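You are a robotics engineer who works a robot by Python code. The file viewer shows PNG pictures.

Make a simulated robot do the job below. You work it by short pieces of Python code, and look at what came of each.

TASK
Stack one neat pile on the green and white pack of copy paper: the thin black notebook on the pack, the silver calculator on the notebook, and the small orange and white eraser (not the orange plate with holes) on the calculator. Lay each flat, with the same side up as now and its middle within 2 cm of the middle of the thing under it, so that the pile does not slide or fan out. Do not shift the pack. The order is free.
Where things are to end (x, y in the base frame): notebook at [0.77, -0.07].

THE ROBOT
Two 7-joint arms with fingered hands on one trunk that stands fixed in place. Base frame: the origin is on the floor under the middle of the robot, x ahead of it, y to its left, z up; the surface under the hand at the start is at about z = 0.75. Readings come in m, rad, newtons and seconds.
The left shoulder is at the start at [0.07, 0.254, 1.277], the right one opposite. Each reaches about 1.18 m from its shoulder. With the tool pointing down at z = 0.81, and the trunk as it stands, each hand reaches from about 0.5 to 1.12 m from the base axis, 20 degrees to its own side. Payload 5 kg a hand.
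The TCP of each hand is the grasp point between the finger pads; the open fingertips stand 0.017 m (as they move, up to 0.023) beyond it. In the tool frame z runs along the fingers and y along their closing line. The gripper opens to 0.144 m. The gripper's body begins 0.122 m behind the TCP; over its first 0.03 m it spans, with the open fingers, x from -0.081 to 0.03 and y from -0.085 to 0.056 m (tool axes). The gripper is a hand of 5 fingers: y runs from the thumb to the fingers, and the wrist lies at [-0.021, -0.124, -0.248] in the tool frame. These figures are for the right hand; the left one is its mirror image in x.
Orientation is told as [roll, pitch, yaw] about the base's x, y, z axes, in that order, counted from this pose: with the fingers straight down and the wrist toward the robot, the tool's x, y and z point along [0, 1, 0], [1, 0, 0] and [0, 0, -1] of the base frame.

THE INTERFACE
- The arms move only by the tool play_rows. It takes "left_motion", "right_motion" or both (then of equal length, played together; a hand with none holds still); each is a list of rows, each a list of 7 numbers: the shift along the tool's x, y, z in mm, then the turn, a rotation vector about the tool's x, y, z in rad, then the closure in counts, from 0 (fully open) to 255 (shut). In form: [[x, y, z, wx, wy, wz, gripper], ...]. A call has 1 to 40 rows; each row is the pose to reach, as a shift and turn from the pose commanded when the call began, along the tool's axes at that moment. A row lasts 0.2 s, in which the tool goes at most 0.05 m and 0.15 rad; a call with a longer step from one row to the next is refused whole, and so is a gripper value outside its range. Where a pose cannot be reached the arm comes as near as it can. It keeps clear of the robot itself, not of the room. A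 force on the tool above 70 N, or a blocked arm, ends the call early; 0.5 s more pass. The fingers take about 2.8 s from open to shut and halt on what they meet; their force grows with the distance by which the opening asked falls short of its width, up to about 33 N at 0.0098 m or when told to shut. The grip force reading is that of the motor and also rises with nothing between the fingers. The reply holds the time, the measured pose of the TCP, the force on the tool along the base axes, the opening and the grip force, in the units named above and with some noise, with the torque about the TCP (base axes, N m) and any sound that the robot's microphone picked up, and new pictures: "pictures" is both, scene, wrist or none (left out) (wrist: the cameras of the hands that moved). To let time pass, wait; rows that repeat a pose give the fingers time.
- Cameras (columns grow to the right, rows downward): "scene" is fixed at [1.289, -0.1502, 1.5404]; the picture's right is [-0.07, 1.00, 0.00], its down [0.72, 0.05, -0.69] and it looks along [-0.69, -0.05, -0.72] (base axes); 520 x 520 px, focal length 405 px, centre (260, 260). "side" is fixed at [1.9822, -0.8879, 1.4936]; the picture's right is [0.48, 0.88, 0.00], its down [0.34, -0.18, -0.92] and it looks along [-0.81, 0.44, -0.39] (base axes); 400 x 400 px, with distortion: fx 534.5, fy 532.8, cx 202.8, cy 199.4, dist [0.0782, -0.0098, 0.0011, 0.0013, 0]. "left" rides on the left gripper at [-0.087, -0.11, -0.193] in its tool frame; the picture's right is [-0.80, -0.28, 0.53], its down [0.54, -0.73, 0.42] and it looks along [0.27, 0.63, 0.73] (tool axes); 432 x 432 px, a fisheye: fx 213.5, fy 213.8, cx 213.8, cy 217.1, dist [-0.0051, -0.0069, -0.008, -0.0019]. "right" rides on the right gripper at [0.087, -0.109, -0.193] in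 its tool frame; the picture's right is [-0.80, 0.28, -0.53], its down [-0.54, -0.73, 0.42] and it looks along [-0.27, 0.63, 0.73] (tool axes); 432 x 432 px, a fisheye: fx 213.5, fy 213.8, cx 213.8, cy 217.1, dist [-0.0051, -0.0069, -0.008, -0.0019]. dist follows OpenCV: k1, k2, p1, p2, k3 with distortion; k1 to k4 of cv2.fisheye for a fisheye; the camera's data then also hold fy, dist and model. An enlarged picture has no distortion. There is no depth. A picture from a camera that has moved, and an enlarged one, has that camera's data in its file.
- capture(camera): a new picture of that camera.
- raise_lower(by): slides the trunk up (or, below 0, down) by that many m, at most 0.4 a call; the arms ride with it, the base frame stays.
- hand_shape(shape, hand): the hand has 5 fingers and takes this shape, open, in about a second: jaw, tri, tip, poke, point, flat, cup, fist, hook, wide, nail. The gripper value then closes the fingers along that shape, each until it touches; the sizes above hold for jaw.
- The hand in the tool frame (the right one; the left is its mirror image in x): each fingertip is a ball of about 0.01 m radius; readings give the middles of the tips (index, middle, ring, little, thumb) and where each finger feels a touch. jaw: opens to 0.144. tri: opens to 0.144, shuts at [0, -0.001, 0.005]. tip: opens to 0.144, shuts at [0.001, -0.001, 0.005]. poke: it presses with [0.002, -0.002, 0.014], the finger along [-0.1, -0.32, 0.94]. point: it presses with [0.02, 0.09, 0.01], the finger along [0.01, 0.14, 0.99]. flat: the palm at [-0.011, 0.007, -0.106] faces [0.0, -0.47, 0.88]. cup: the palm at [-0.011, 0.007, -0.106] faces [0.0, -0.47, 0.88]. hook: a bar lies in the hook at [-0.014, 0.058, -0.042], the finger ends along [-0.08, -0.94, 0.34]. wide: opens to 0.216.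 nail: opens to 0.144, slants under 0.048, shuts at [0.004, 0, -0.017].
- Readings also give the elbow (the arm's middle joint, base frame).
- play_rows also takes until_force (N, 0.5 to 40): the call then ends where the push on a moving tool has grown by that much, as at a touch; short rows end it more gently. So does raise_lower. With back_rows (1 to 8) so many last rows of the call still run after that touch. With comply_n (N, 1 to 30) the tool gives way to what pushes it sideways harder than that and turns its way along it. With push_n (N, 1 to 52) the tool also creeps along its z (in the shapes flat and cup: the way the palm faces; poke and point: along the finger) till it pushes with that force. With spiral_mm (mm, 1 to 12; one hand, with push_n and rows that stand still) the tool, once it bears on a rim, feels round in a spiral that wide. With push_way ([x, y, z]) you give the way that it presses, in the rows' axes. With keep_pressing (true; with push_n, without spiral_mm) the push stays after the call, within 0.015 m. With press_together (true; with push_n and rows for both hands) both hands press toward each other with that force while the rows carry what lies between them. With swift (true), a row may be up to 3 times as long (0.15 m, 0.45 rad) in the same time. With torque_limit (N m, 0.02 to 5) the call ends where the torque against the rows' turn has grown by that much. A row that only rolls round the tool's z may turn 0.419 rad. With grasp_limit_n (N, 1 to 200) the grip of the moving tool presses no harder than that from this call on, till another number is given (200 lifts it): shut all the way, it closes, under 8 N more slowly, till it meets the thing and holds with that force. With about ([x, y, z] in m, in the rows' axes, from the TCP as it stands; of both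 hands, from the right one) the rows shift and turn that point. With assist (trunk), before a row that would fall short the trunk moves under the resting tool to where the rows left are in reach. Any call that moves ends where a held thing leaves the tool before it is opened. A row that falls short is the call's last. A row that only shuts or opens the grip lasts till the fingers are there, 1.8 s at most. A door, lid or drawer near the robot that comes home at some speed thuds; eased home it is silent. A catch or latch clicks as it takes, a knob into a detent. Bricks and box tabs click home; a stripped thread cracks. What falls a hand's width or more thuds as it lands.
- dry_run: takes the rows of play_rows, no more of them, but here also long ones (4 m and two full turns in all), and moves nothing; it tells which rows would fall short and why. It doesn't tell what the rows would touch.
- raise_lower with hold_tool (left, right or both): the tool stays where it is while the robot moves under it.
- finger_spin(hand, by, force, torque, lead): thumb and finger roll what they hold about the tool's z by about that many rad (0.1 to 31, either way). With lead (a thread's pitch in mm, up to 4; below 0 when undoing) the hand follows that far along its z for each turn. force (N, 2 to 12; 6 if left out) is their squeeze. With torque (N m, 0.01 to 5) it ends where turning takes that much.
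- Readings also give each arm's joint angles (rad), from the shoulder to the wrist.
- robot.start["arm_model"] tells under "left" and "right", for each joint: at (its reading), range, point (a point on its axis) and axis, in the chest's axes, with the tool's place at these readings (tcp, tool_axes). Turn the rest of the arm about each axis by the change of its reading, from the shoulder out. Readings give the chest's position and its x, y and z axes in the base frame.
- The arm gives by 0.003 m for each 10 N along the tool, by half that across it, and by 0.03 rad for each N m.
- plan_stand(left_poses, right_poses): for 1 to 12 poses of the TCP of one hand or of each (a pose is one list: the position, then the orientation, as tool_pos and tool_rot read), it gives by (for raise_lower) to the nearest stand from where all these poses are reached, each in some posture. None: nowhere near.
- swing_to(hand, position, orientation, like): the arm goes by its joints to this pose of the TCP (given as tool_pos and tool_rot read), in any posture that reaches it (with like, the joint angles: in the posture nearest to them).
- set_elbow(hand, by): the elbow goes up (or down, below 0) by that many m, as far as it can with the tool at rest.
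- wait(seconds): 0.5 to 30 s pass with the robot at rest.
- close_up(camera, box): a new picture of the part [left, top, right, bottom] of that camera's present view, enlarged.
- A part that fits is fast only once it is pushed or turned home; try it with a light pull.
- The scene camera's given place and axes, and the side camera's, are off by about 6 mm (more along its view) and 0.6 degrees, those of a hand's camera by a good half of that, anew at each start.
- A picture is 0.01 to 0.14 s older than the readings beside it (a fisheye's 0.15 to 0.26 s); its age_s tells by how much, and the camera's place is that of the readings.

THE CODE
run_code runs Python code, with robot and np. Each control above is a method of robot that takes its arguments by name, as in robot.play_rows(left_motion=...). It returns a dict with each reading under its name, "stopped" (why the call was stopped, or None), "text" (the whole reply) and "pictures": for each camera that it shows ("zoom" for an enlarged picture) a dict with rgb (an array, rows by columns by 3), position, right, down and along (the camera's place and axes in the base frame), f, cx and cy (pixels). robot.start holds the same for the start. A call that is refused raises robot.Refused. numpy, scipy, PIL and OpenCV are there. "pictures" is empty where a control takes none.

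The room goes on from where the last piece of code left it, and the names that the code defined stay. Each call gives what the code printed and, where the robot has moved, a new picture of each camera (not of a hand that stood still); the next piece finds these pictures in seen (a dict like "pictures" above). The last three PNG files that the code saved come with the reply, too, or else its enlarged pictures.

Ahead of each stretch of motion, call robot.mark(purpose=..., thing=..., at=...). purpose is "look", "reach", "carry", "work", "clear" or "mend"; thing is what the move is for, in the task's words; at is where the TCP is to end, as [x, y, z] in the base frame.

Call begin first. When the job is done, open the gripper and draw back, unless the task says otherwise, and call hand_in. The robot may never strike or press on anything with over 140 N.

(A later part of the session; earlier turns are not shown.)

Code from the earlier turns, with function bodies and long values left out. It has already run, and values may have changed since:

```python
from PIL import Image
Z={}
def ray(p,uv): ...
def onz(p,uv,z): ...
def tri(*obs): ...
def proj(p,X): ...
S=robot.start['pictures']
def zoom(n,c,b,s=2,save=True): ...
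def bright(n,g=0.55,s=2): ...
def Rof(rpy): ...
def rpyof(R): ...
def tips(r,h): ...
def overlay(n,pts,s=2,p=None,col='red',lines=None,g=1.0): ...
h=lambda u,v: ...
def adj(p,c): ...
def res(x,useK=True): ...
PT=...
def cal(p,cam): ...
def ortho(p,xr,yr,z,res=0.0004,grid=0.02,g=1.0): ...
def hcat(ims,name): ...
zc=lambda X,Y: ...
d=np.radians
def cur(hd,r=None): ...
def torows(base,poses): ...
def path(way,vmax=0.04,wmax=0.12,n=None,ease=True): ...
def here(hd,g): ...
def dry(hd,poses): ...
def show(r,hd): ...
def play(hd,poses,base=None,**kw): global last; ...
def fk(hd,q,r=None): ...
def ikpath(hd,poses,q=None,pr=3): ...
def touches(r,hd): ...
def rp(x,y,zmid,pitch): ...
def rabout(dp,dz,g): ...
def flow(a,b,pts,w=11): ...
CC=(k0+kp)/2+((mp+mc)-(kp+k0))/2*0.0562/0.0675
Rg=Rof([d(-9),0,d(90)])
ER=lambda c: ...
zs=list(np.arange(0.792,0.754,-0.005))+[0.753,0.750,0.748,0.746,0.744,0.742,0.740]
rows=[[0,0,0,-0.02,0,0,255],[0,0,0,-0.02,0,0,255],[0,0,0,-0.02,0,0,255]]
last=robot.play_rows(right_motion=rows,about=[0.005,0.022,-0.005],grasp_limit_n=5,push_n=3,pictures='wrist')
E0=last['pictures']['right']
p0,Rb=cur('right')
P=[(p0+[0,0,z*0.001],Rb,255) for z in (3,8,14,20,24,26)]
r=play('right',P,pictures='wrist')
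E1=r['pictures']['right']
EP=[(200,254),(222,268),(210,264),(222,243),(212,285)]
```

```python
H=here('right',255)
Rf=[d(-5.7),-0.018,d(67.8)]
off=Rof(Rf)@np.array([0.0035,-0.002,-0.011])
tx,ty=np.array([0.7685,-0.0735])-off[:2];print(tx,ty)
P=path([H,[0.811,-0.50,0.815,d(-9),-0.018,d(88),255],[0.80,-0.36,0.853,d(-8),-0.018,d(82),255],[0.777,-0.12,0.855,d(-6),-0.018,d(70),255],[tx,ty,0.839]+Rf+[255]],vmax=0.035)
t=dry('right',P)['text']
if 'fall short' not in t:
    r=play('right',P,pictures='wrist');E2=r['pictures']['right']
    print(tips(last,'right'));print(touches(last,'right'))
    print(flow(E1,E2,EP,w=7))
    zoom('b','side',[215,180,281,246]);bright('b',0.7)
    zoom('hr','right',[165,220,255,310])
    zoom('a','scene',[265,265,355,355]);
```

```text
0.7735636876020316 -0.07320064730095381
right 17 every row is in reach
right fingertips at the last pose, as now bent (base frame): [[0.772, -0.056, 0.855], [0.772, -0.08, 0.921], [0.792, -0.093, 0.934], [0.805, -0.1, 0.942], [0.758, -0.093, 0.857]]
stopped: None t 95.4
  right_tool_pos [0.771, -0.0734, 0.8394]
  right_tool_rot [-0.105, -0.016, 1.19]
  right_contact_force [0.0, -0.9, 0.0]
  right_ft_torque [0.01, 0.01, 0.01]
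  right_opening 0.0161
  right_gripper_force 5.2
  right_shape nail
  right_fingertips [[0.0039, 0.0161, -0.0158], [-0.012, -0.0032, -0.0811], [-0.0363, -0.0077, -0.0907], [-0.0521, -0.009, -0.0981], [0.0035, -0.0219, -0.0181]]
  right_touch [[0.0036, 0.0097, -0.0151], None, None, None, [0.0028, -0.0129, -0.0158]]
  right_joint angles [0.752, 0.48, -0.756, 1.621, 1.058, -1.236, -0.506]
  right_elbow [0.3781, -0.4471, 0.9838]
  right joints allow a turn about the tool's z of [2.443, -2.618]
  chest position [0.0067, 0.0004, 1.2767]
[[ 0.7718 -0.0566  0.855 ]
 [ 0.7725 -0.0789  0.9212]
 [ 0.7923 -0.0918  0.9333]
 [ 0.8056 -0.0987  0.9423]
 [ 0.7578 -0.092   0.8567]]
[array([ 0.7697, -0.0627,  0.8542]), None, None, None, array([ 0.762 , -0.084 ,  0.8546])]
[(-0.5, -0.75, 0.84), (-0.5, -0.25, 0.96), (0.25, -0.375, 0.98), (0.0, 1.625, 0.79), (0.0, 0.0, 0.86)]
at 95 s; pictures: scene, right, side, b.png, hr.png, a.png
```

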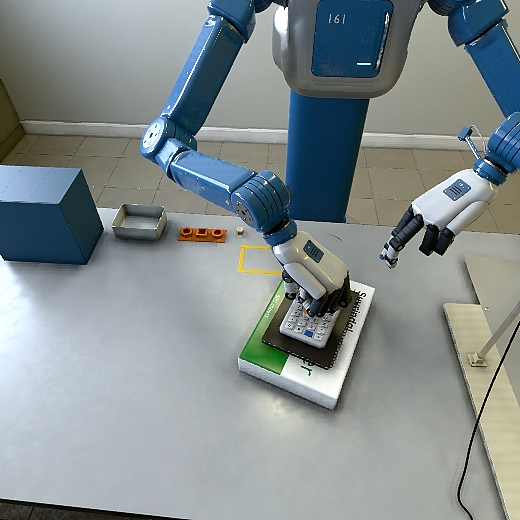

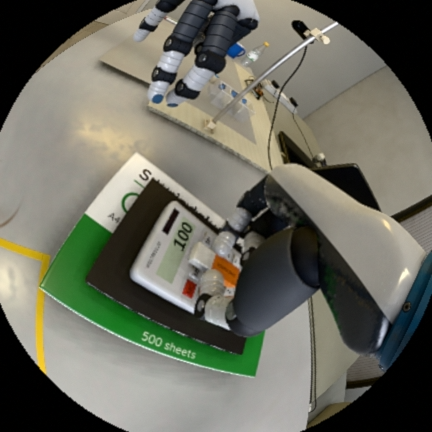

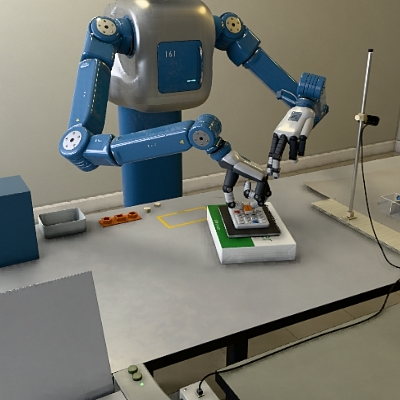

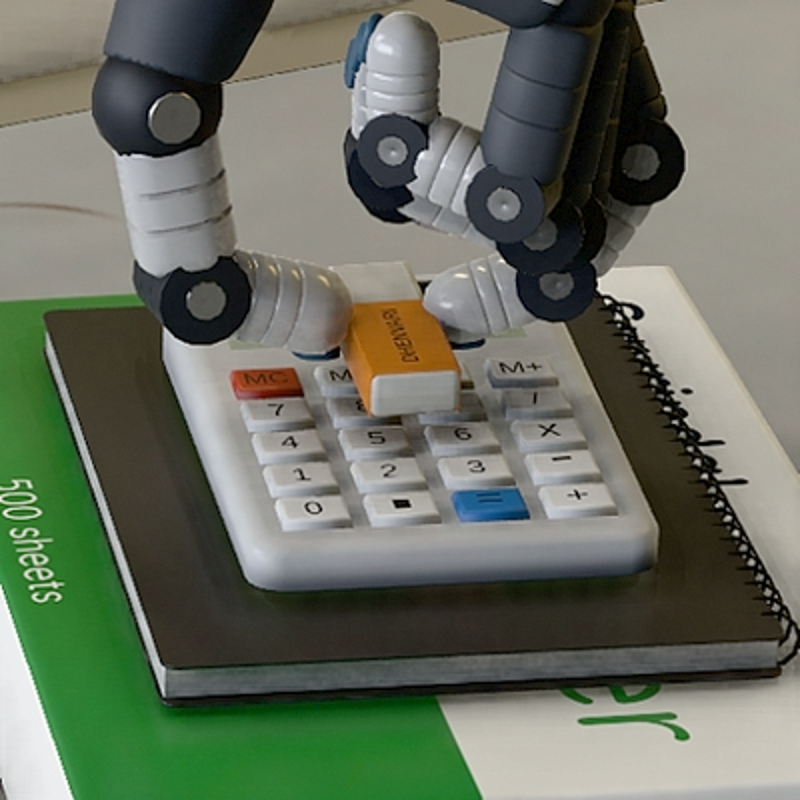

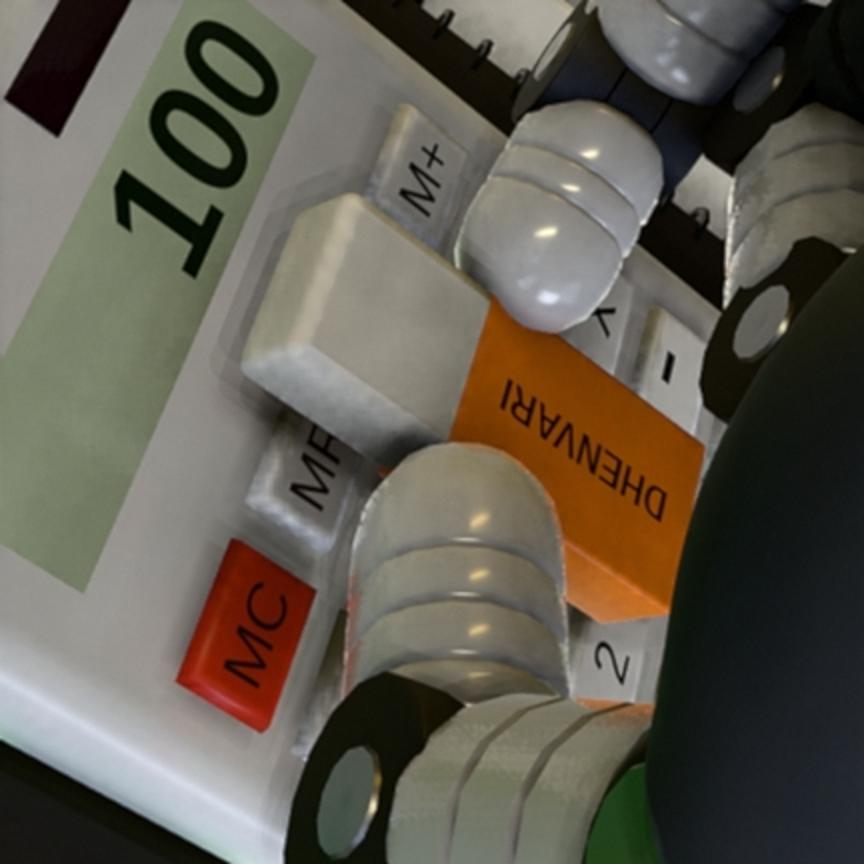

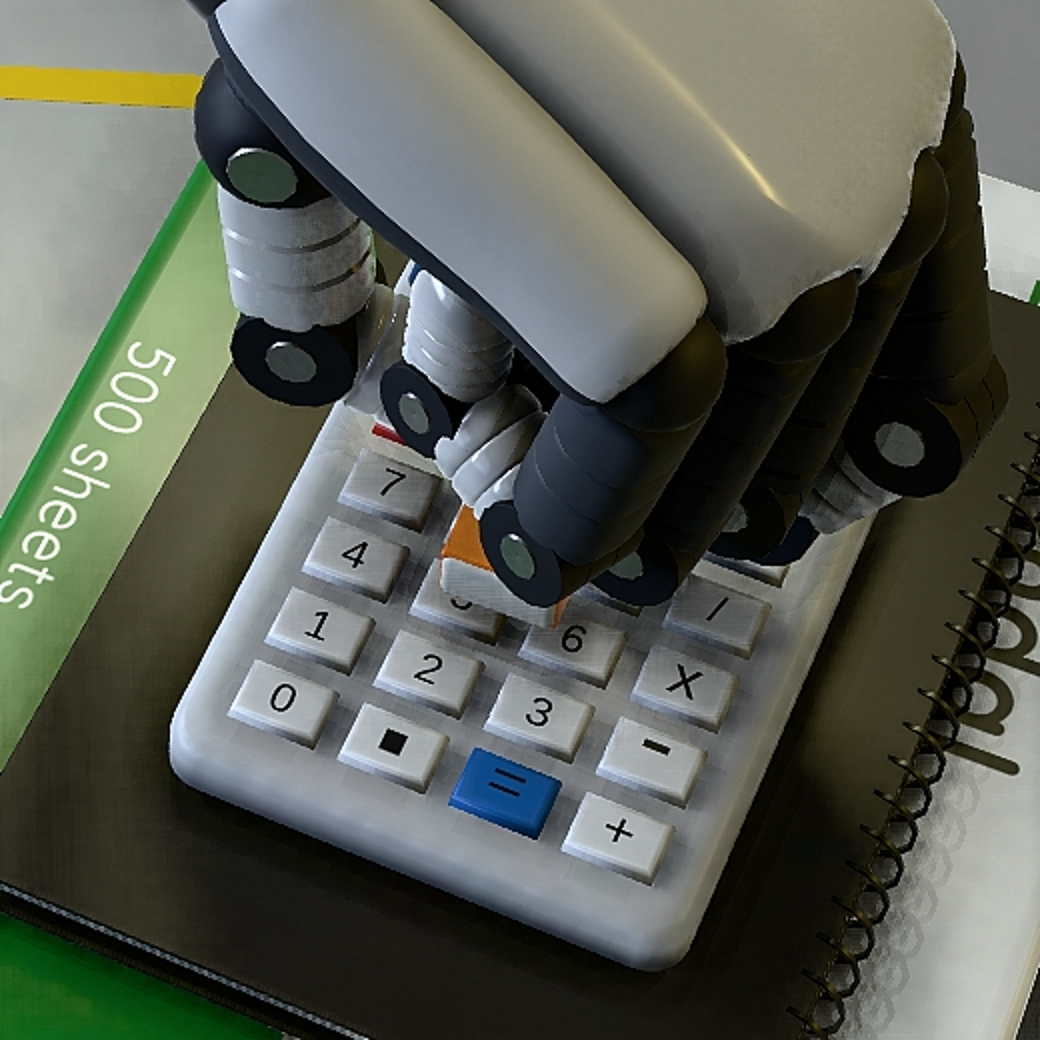

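```python
A=cal(Z['a'],'scene');B=cal(Z['b'],'side')
for n,a,b in [('er bot L',(443,591),(371,416)),('er bot R',(555,628),(459,411)),('er top L',(441,556),(371,375)),('6',(573,639),(462,434)),('4',(354,554),(290,441)),('2',(428,669),(388,471)),('7',(393,483),(276,411)),('/',(718,609),(534,399))]:
    print(n,tri((A,h(*a)),(B,h(*b))))
```

```text
er bot L (array([ 0.7889, -0.096 ,  0.8406]), [0.0002, 0.0002])
er bot R (array([ 0.796 , -0.0756,  0.8405]), [0.0002, 0.0002])
er top L (array([ 0.7897, -0.0971,  0.8522]), [0.0, 0.0])
6 (array([ 0.7919, -0.0715,  0.8317]), [0.0, 0.0])
4 (array([ 0.7763, -0.1114,  0.8326]), [0.0002, 0.0002])
2 (array([ 0.7995, -0.0979,  0.8308]), [0.0, 0.0])
7 (array([ 0.7589, -0.1043,  0.832 ]), [0.0001, 0.0001])
/ (array([ 0.7838, -0.0449,  0.832 ]), [0.0, 0.0])
at 95 s; pictures: none, as the robot has not moved
```

```python
p0,Rb=cur('right')
P=[(p0+np.array([0.0038*a,0.001*a,-z*0.001]),Rb,255) for a,z in [(0.5,2),(1,4.5),(1,6.3),(1,7.3),(1,7.7)]]
r=play('right',P,until_force=2)
print(tips(last,'right'));print(touches(last,'right'))
zoom('b','side',[215,180,281,246]);bright('b',0.7)
zoom('a','scene',[265,265,355,355]);
```

```text
stopped: None t 96.7
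  right_tool_pos [0.7742, -0.0747, 0.8327]
  right_tool_rot [-0.105, -0.016, 1.188]
  right_contact_force [0.2, -0.4, -0.1]
  right_ft_torque [0.01, 0.03, 0.0]
  right_opening 0.0161
  right_gripper_force 4.8
  right_shape nail
  right_fingertips [[0.0039, 0.0161, -0.0158], [-0.012, -0.0032, -0.0811], [-0.0363, -0.0077, -0.0907], [-0.0521, -0.009, -0.0981], [0.0035, -0.0219, -0.0181]]
  right_touch [[0.0045, 0.0106, -0.0158], None, None, None, [0.0024, -0.0126, -0.0161]]
  right_joint angles [0.75, 0.475, -0.757, 1.602, 1.056, -1.223, -0.52]
  right_elbow [0.3794, -0.4466, 0.9821]
  right joints allow a turn about the tool's z of [2.443, -2.618]
  chest position [0.0067, 0.0004, 1.2768]
[[ 0.775  -0.0579  0.8483]
 [ 0.7757 -0.0802  0.9145]
 [ 0.7954 -0.0932  0.9266]
 [ 0.8087 -0.1001  0.9356]
 [ 0.7609 -0.0933  0.85  ]]
[array([ 0.7724, -0.0628,  0.8481]), None, None, None, array([ 0.7656, -0.0851,  0.8483])]
at 97 s; pictures: scene, right, side, b.png, a.png
```

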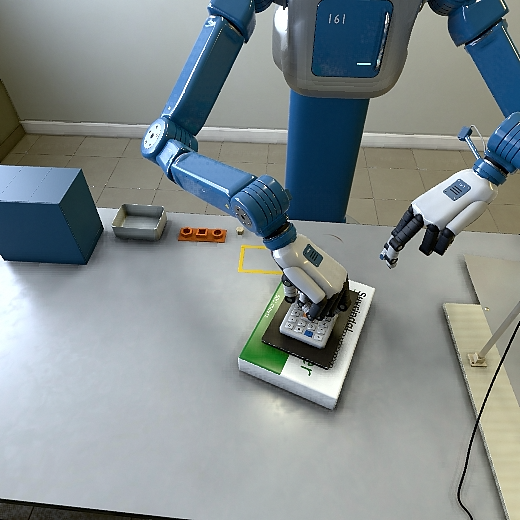

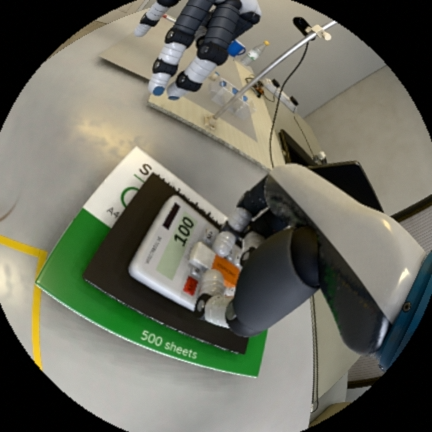

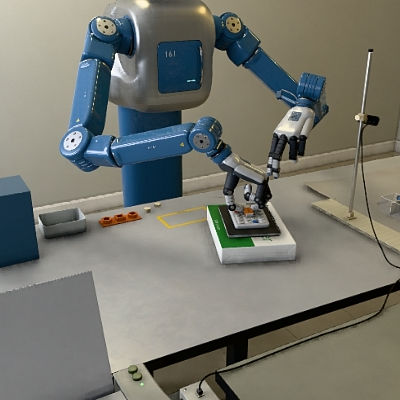

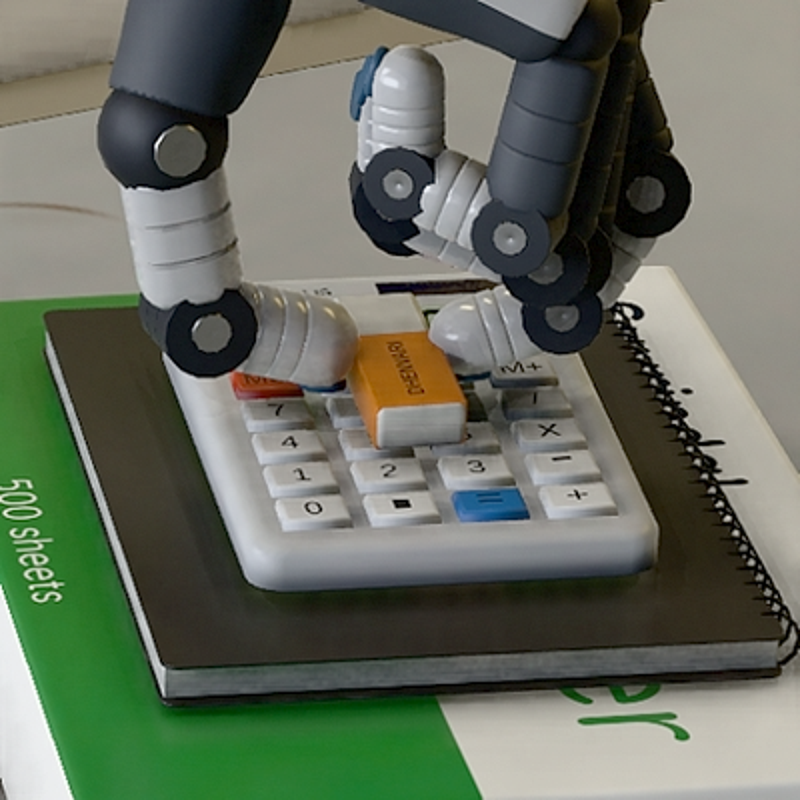

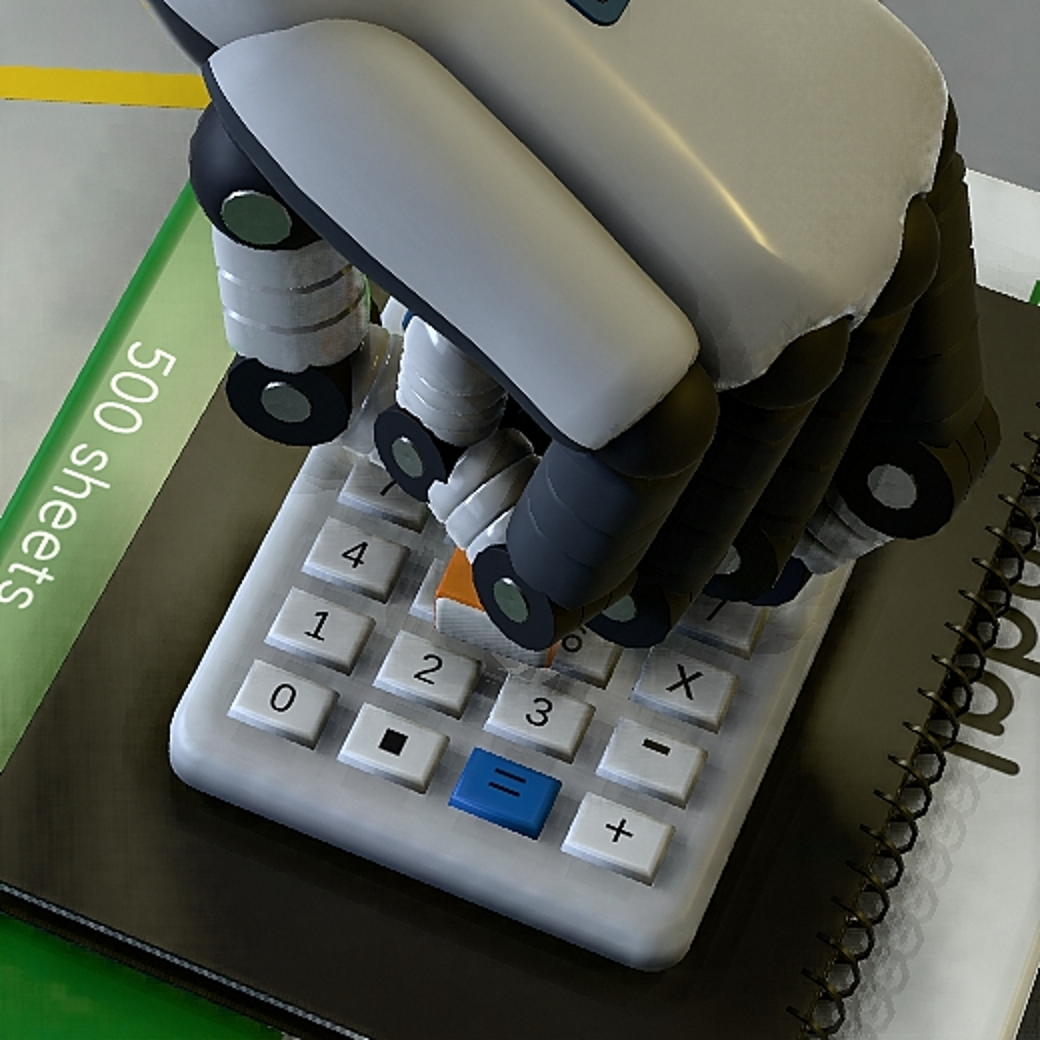

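```python
robot.mark(purpose='clear',thing='small orange and white eraser',at=[0.74,-0.30,0.94])
p0,Rb=cur('right');rp_=list(last['right_tool_rot'])
P=[(p0+[0,0,-0.0011],Rb,255),(p0+[0,0,-0.0011],Rb,218),(p0+[0,0,-0.0011],Rb,208),(p0+[0,0,-0.0011],Rb,197),(p0+[0,0,-0.0011],Rb,195)]
P+=path([list(p0+[0,0,-0.001])+rp_+[195],list(p0+[0,0,0.03])+rp_+[195],[0.77,-0.11,0.905,d(-4),0,d(65),165],[0.74,-0.30,0.94,0,0,d(45),0]],vmax=0.035)
for p,R,g in P: print(p,round(g))
t=dry('right',P)['text']
if 'fall short' not in t:
    r=play('right',P,pictures='wrist')
    zoom('a','scene',[250,255,380,385]);
    zoom('b','side',[205,175,295,265]);
```

```text
[ 0.7742 -0.0747  0.8316] 255
[ 0.7742 -0.0747  0.8316] 218
[ 0.7742 -0.0747  0.8316] 208
[ 0.7742 -0.0747  0.8316] 197
[ 0.7742 -0.0747  0.8316] 195
[ 0.7742 -0.0747  0.8433] 195
[ 0.7742 -0.0751  0.8665] 195
[ 0.7721 -0.0932  0.8936] 179
[ 0.7685 -0.1216  0.9099] 155
[ 0.7641 -0.1527  0.9207] 128
[ 0.7592 -0.1845  0.9288] 101
[ 0.7541 -0.2168  0.9345] 73
[ 0.7487 -0.2493  0.9381] 44
[ 0.7442 -0.2755  0.9396] 21
[ 0.7414 -0.2918  0.94  ] 7
[ 0.74 -0.3   0.94] 0
right 16 every row is in reach
right fingertips at the last pose, as now bent (base frame): [[0.749, -0.284, 0.955], [0.745, -0.31, 1.019], [0.759, -0.33, 1.029], [0.77, -0.342, 1.036], [0.722, -0.312, 0.956]]
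stopped: None t 102.3
  right_tool_pos [0.7406, -0.2975, 0.9394]
  right_tool_rot [-0.001, 0.001, 0.782]
  right_contact_force [0.6, -0.2, 0.7]
  right_ft_torque [0.01, -0.03, -0.01]
  right_opening 0.1309
  right_gripper_force 0.1
  right_shape nail
  right_fingertips [[-0.0003, 0.0793, 0.0038], [-0.0125, -0.0049, -0.0669], [-0.0352, -0.01, -0.0792], [-0.0516, -0.0123, -0.0888], [0.0, -0.0798, 0.0028]]
  right_joint angles [0.674, 0.822, -0.494, 1.799, 1.196, -1.34, -0.22]
  right_elbow [0.3037, -0.585, 1.0365]
  right joints allow a turn about the tool's z of [1.571, -2.967]
  chest position [0.0068, 0.0001, 1.2773]
at 102 s; pictures: scene, right, side, a.png, b.png
```

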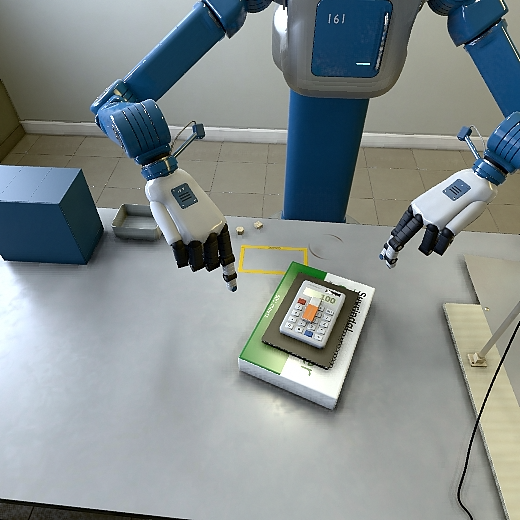

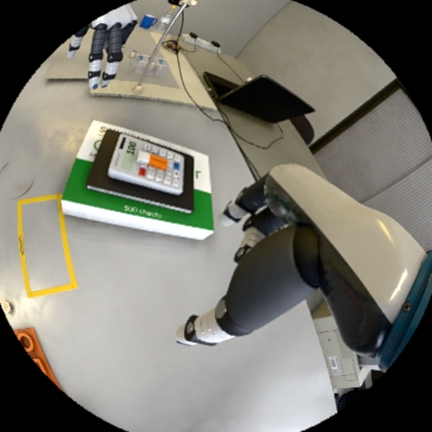

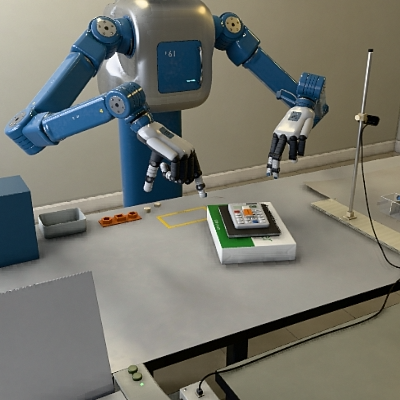

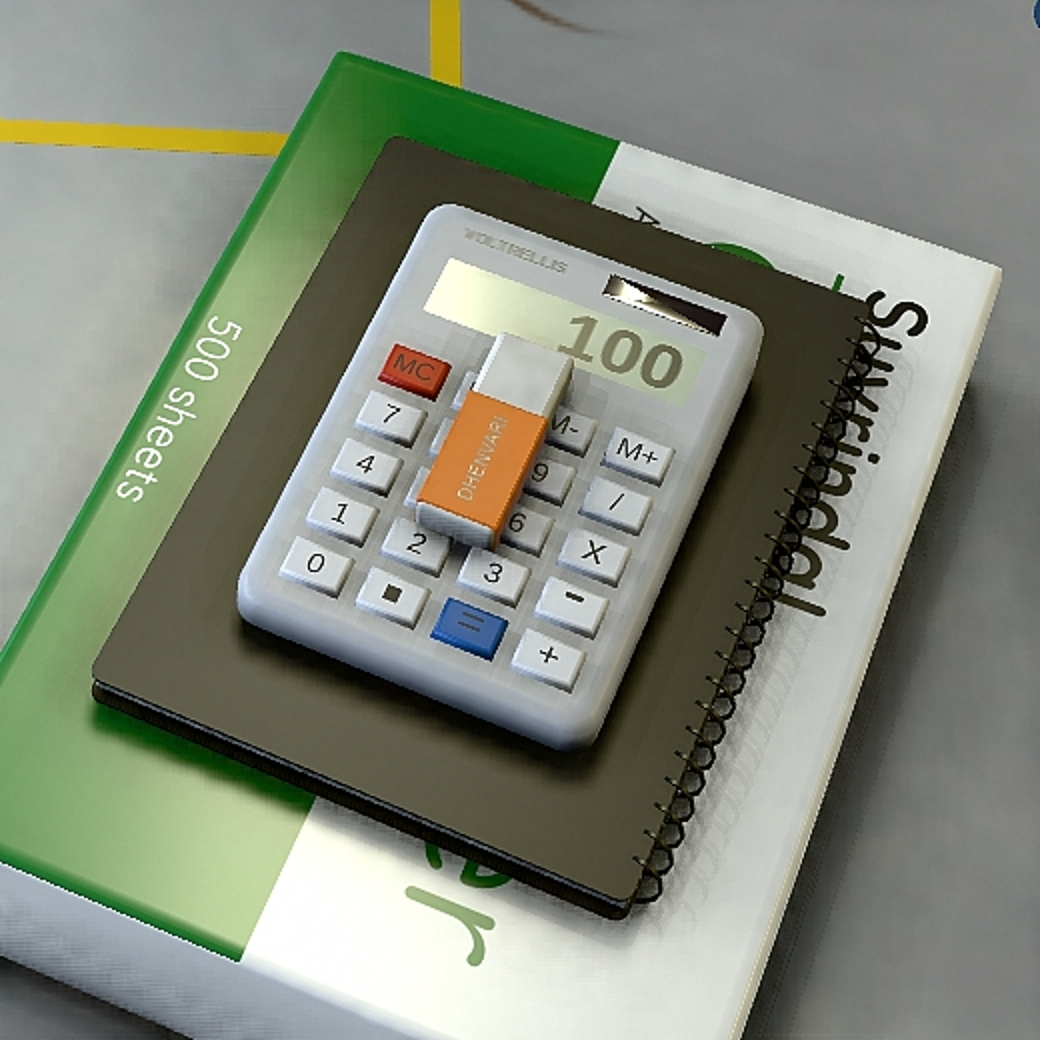

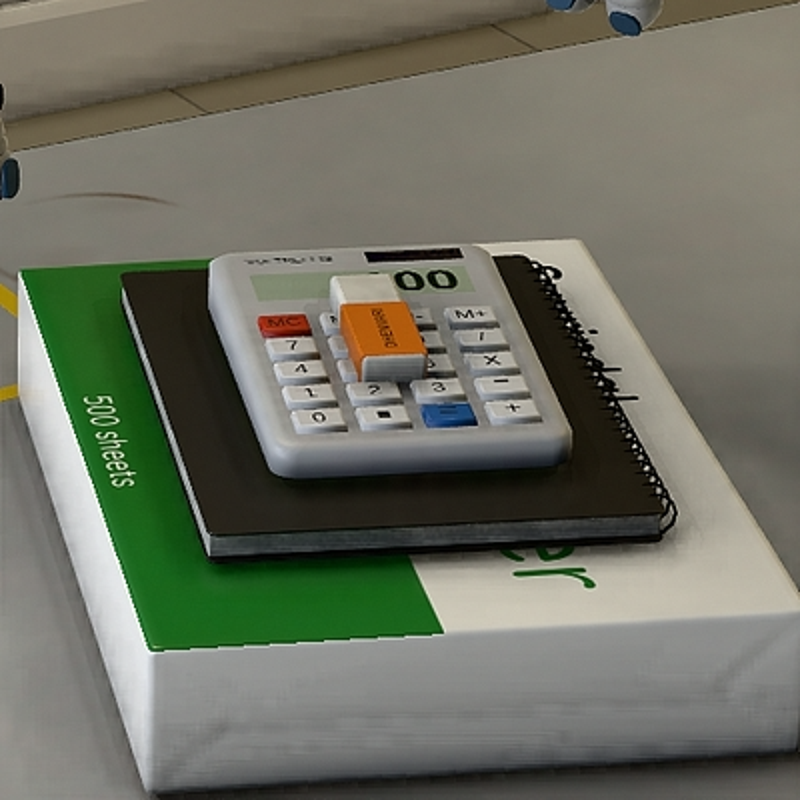

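```python
A=cal(Z['a'],'scene');B=cal(Z['b'],'side')
e=[tri((A,h(*a)),(B,h(*b)))[0] for a,b in [((416,499),(362,356)),((499,531),(427,352)),((498,333),(330,276)),((572,360),(391,272))]]
print(np.array(e));ec=np.mean(e,0)
n=[onz(A,h(*uv),0.8135) for uv in [(88,676),(632,906),(868,302),(390,133)]];nc=np.mean(n,0)
pc=np.mean([PT[k] for k in('P1','P2','P3','P4')],0)
print('pack',pc,'notebook',nc,'calc',CC,'eraser',ec)
for a,b,s in[(nc,pc,'nb-pack'),(nc,np.array([0.77,-0.07,0]),'nb-target'),(CC,nc,'calc-nb'),(ec,CC,'er-calc')]:print(s,round(float(np.linalg.norm((a-b)[:2]))*1000,1),'mm')
print('pack corners now',tri((A,h(340,52)),(B,h(19,270)))[0],PT['P1'],tri((A,h(1001,268)),(B,h(582,239)))[0],PT['P2'])
s0=S['scene']['rgb'];s1=seen['scene']['rgb']
Image.fromarray(np.concatenate([s0,s1],1)).resize((1560,780)).save('cmp.png')
```

```text
[[ 0.7927 -0.0985  0.8405]
 [ 0.8004 -0.0773  0.8401]
 [ 0.7386 -0.0764  0.8439]
 [ 0.7466 -0.0568  0.8442]]
pack [ 0.7721 -0.0745  0.8008] notebook [ 0.7658 -0.0742  0.8135] calc [ 0.7674 -0.073   0.8331] eraser [ 0.7696 -0.0772  0.8422]
nb-pack 6.3 mm
nb-target 6.0 mm
calc-nb 2.0 mm
er-calc 4.8 mm
pack corners now [ 0.5963 -0.1186  0.8009] [ 0.596  -0.1184  0.801 ] [0.6719 0.0765 0.8013] [0.6716 0.0771 0.8009]
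at 102 s; pictures: cmp.png
```

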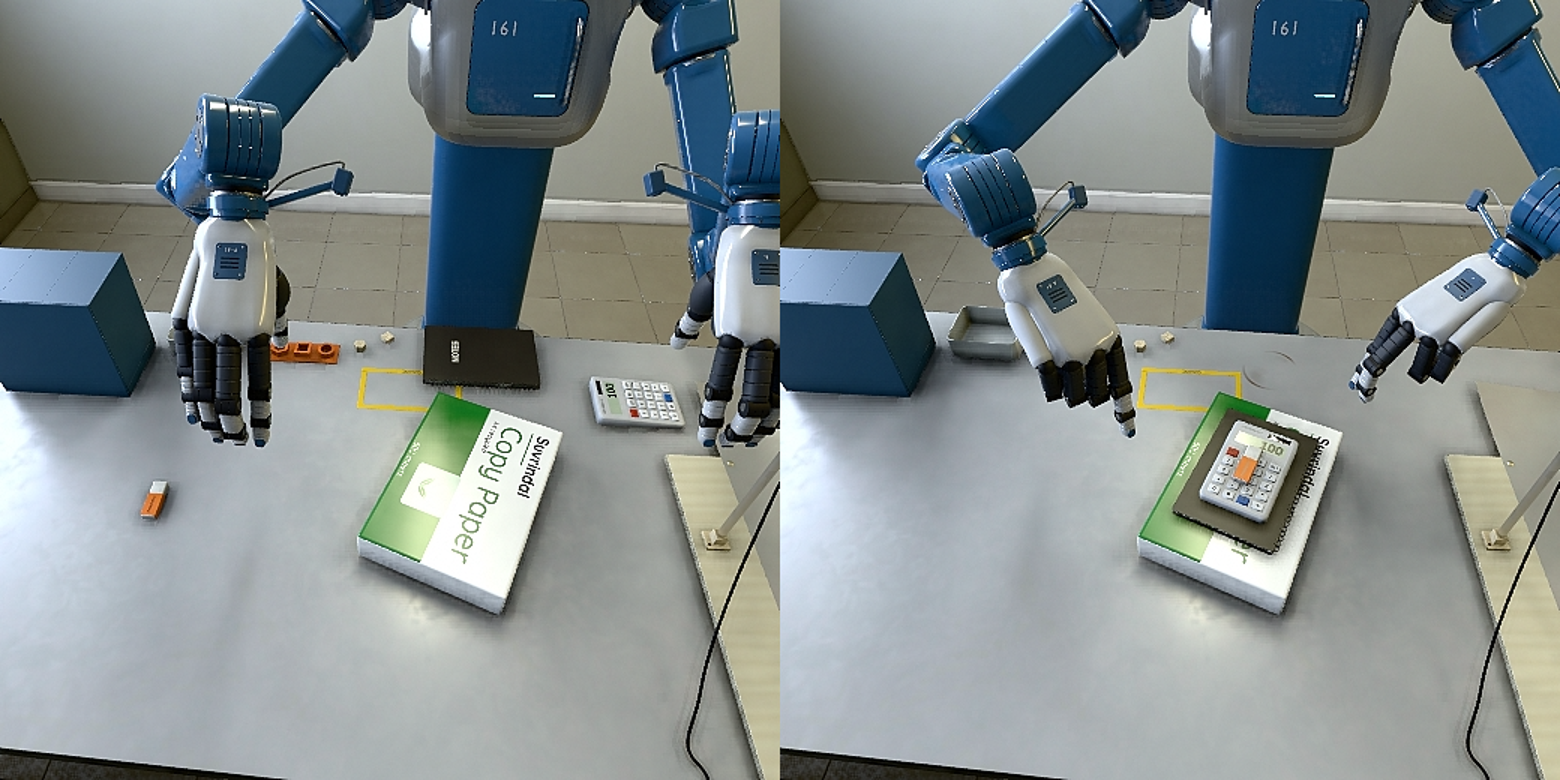

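Request:
hand_in()

```text
Handed in.
```

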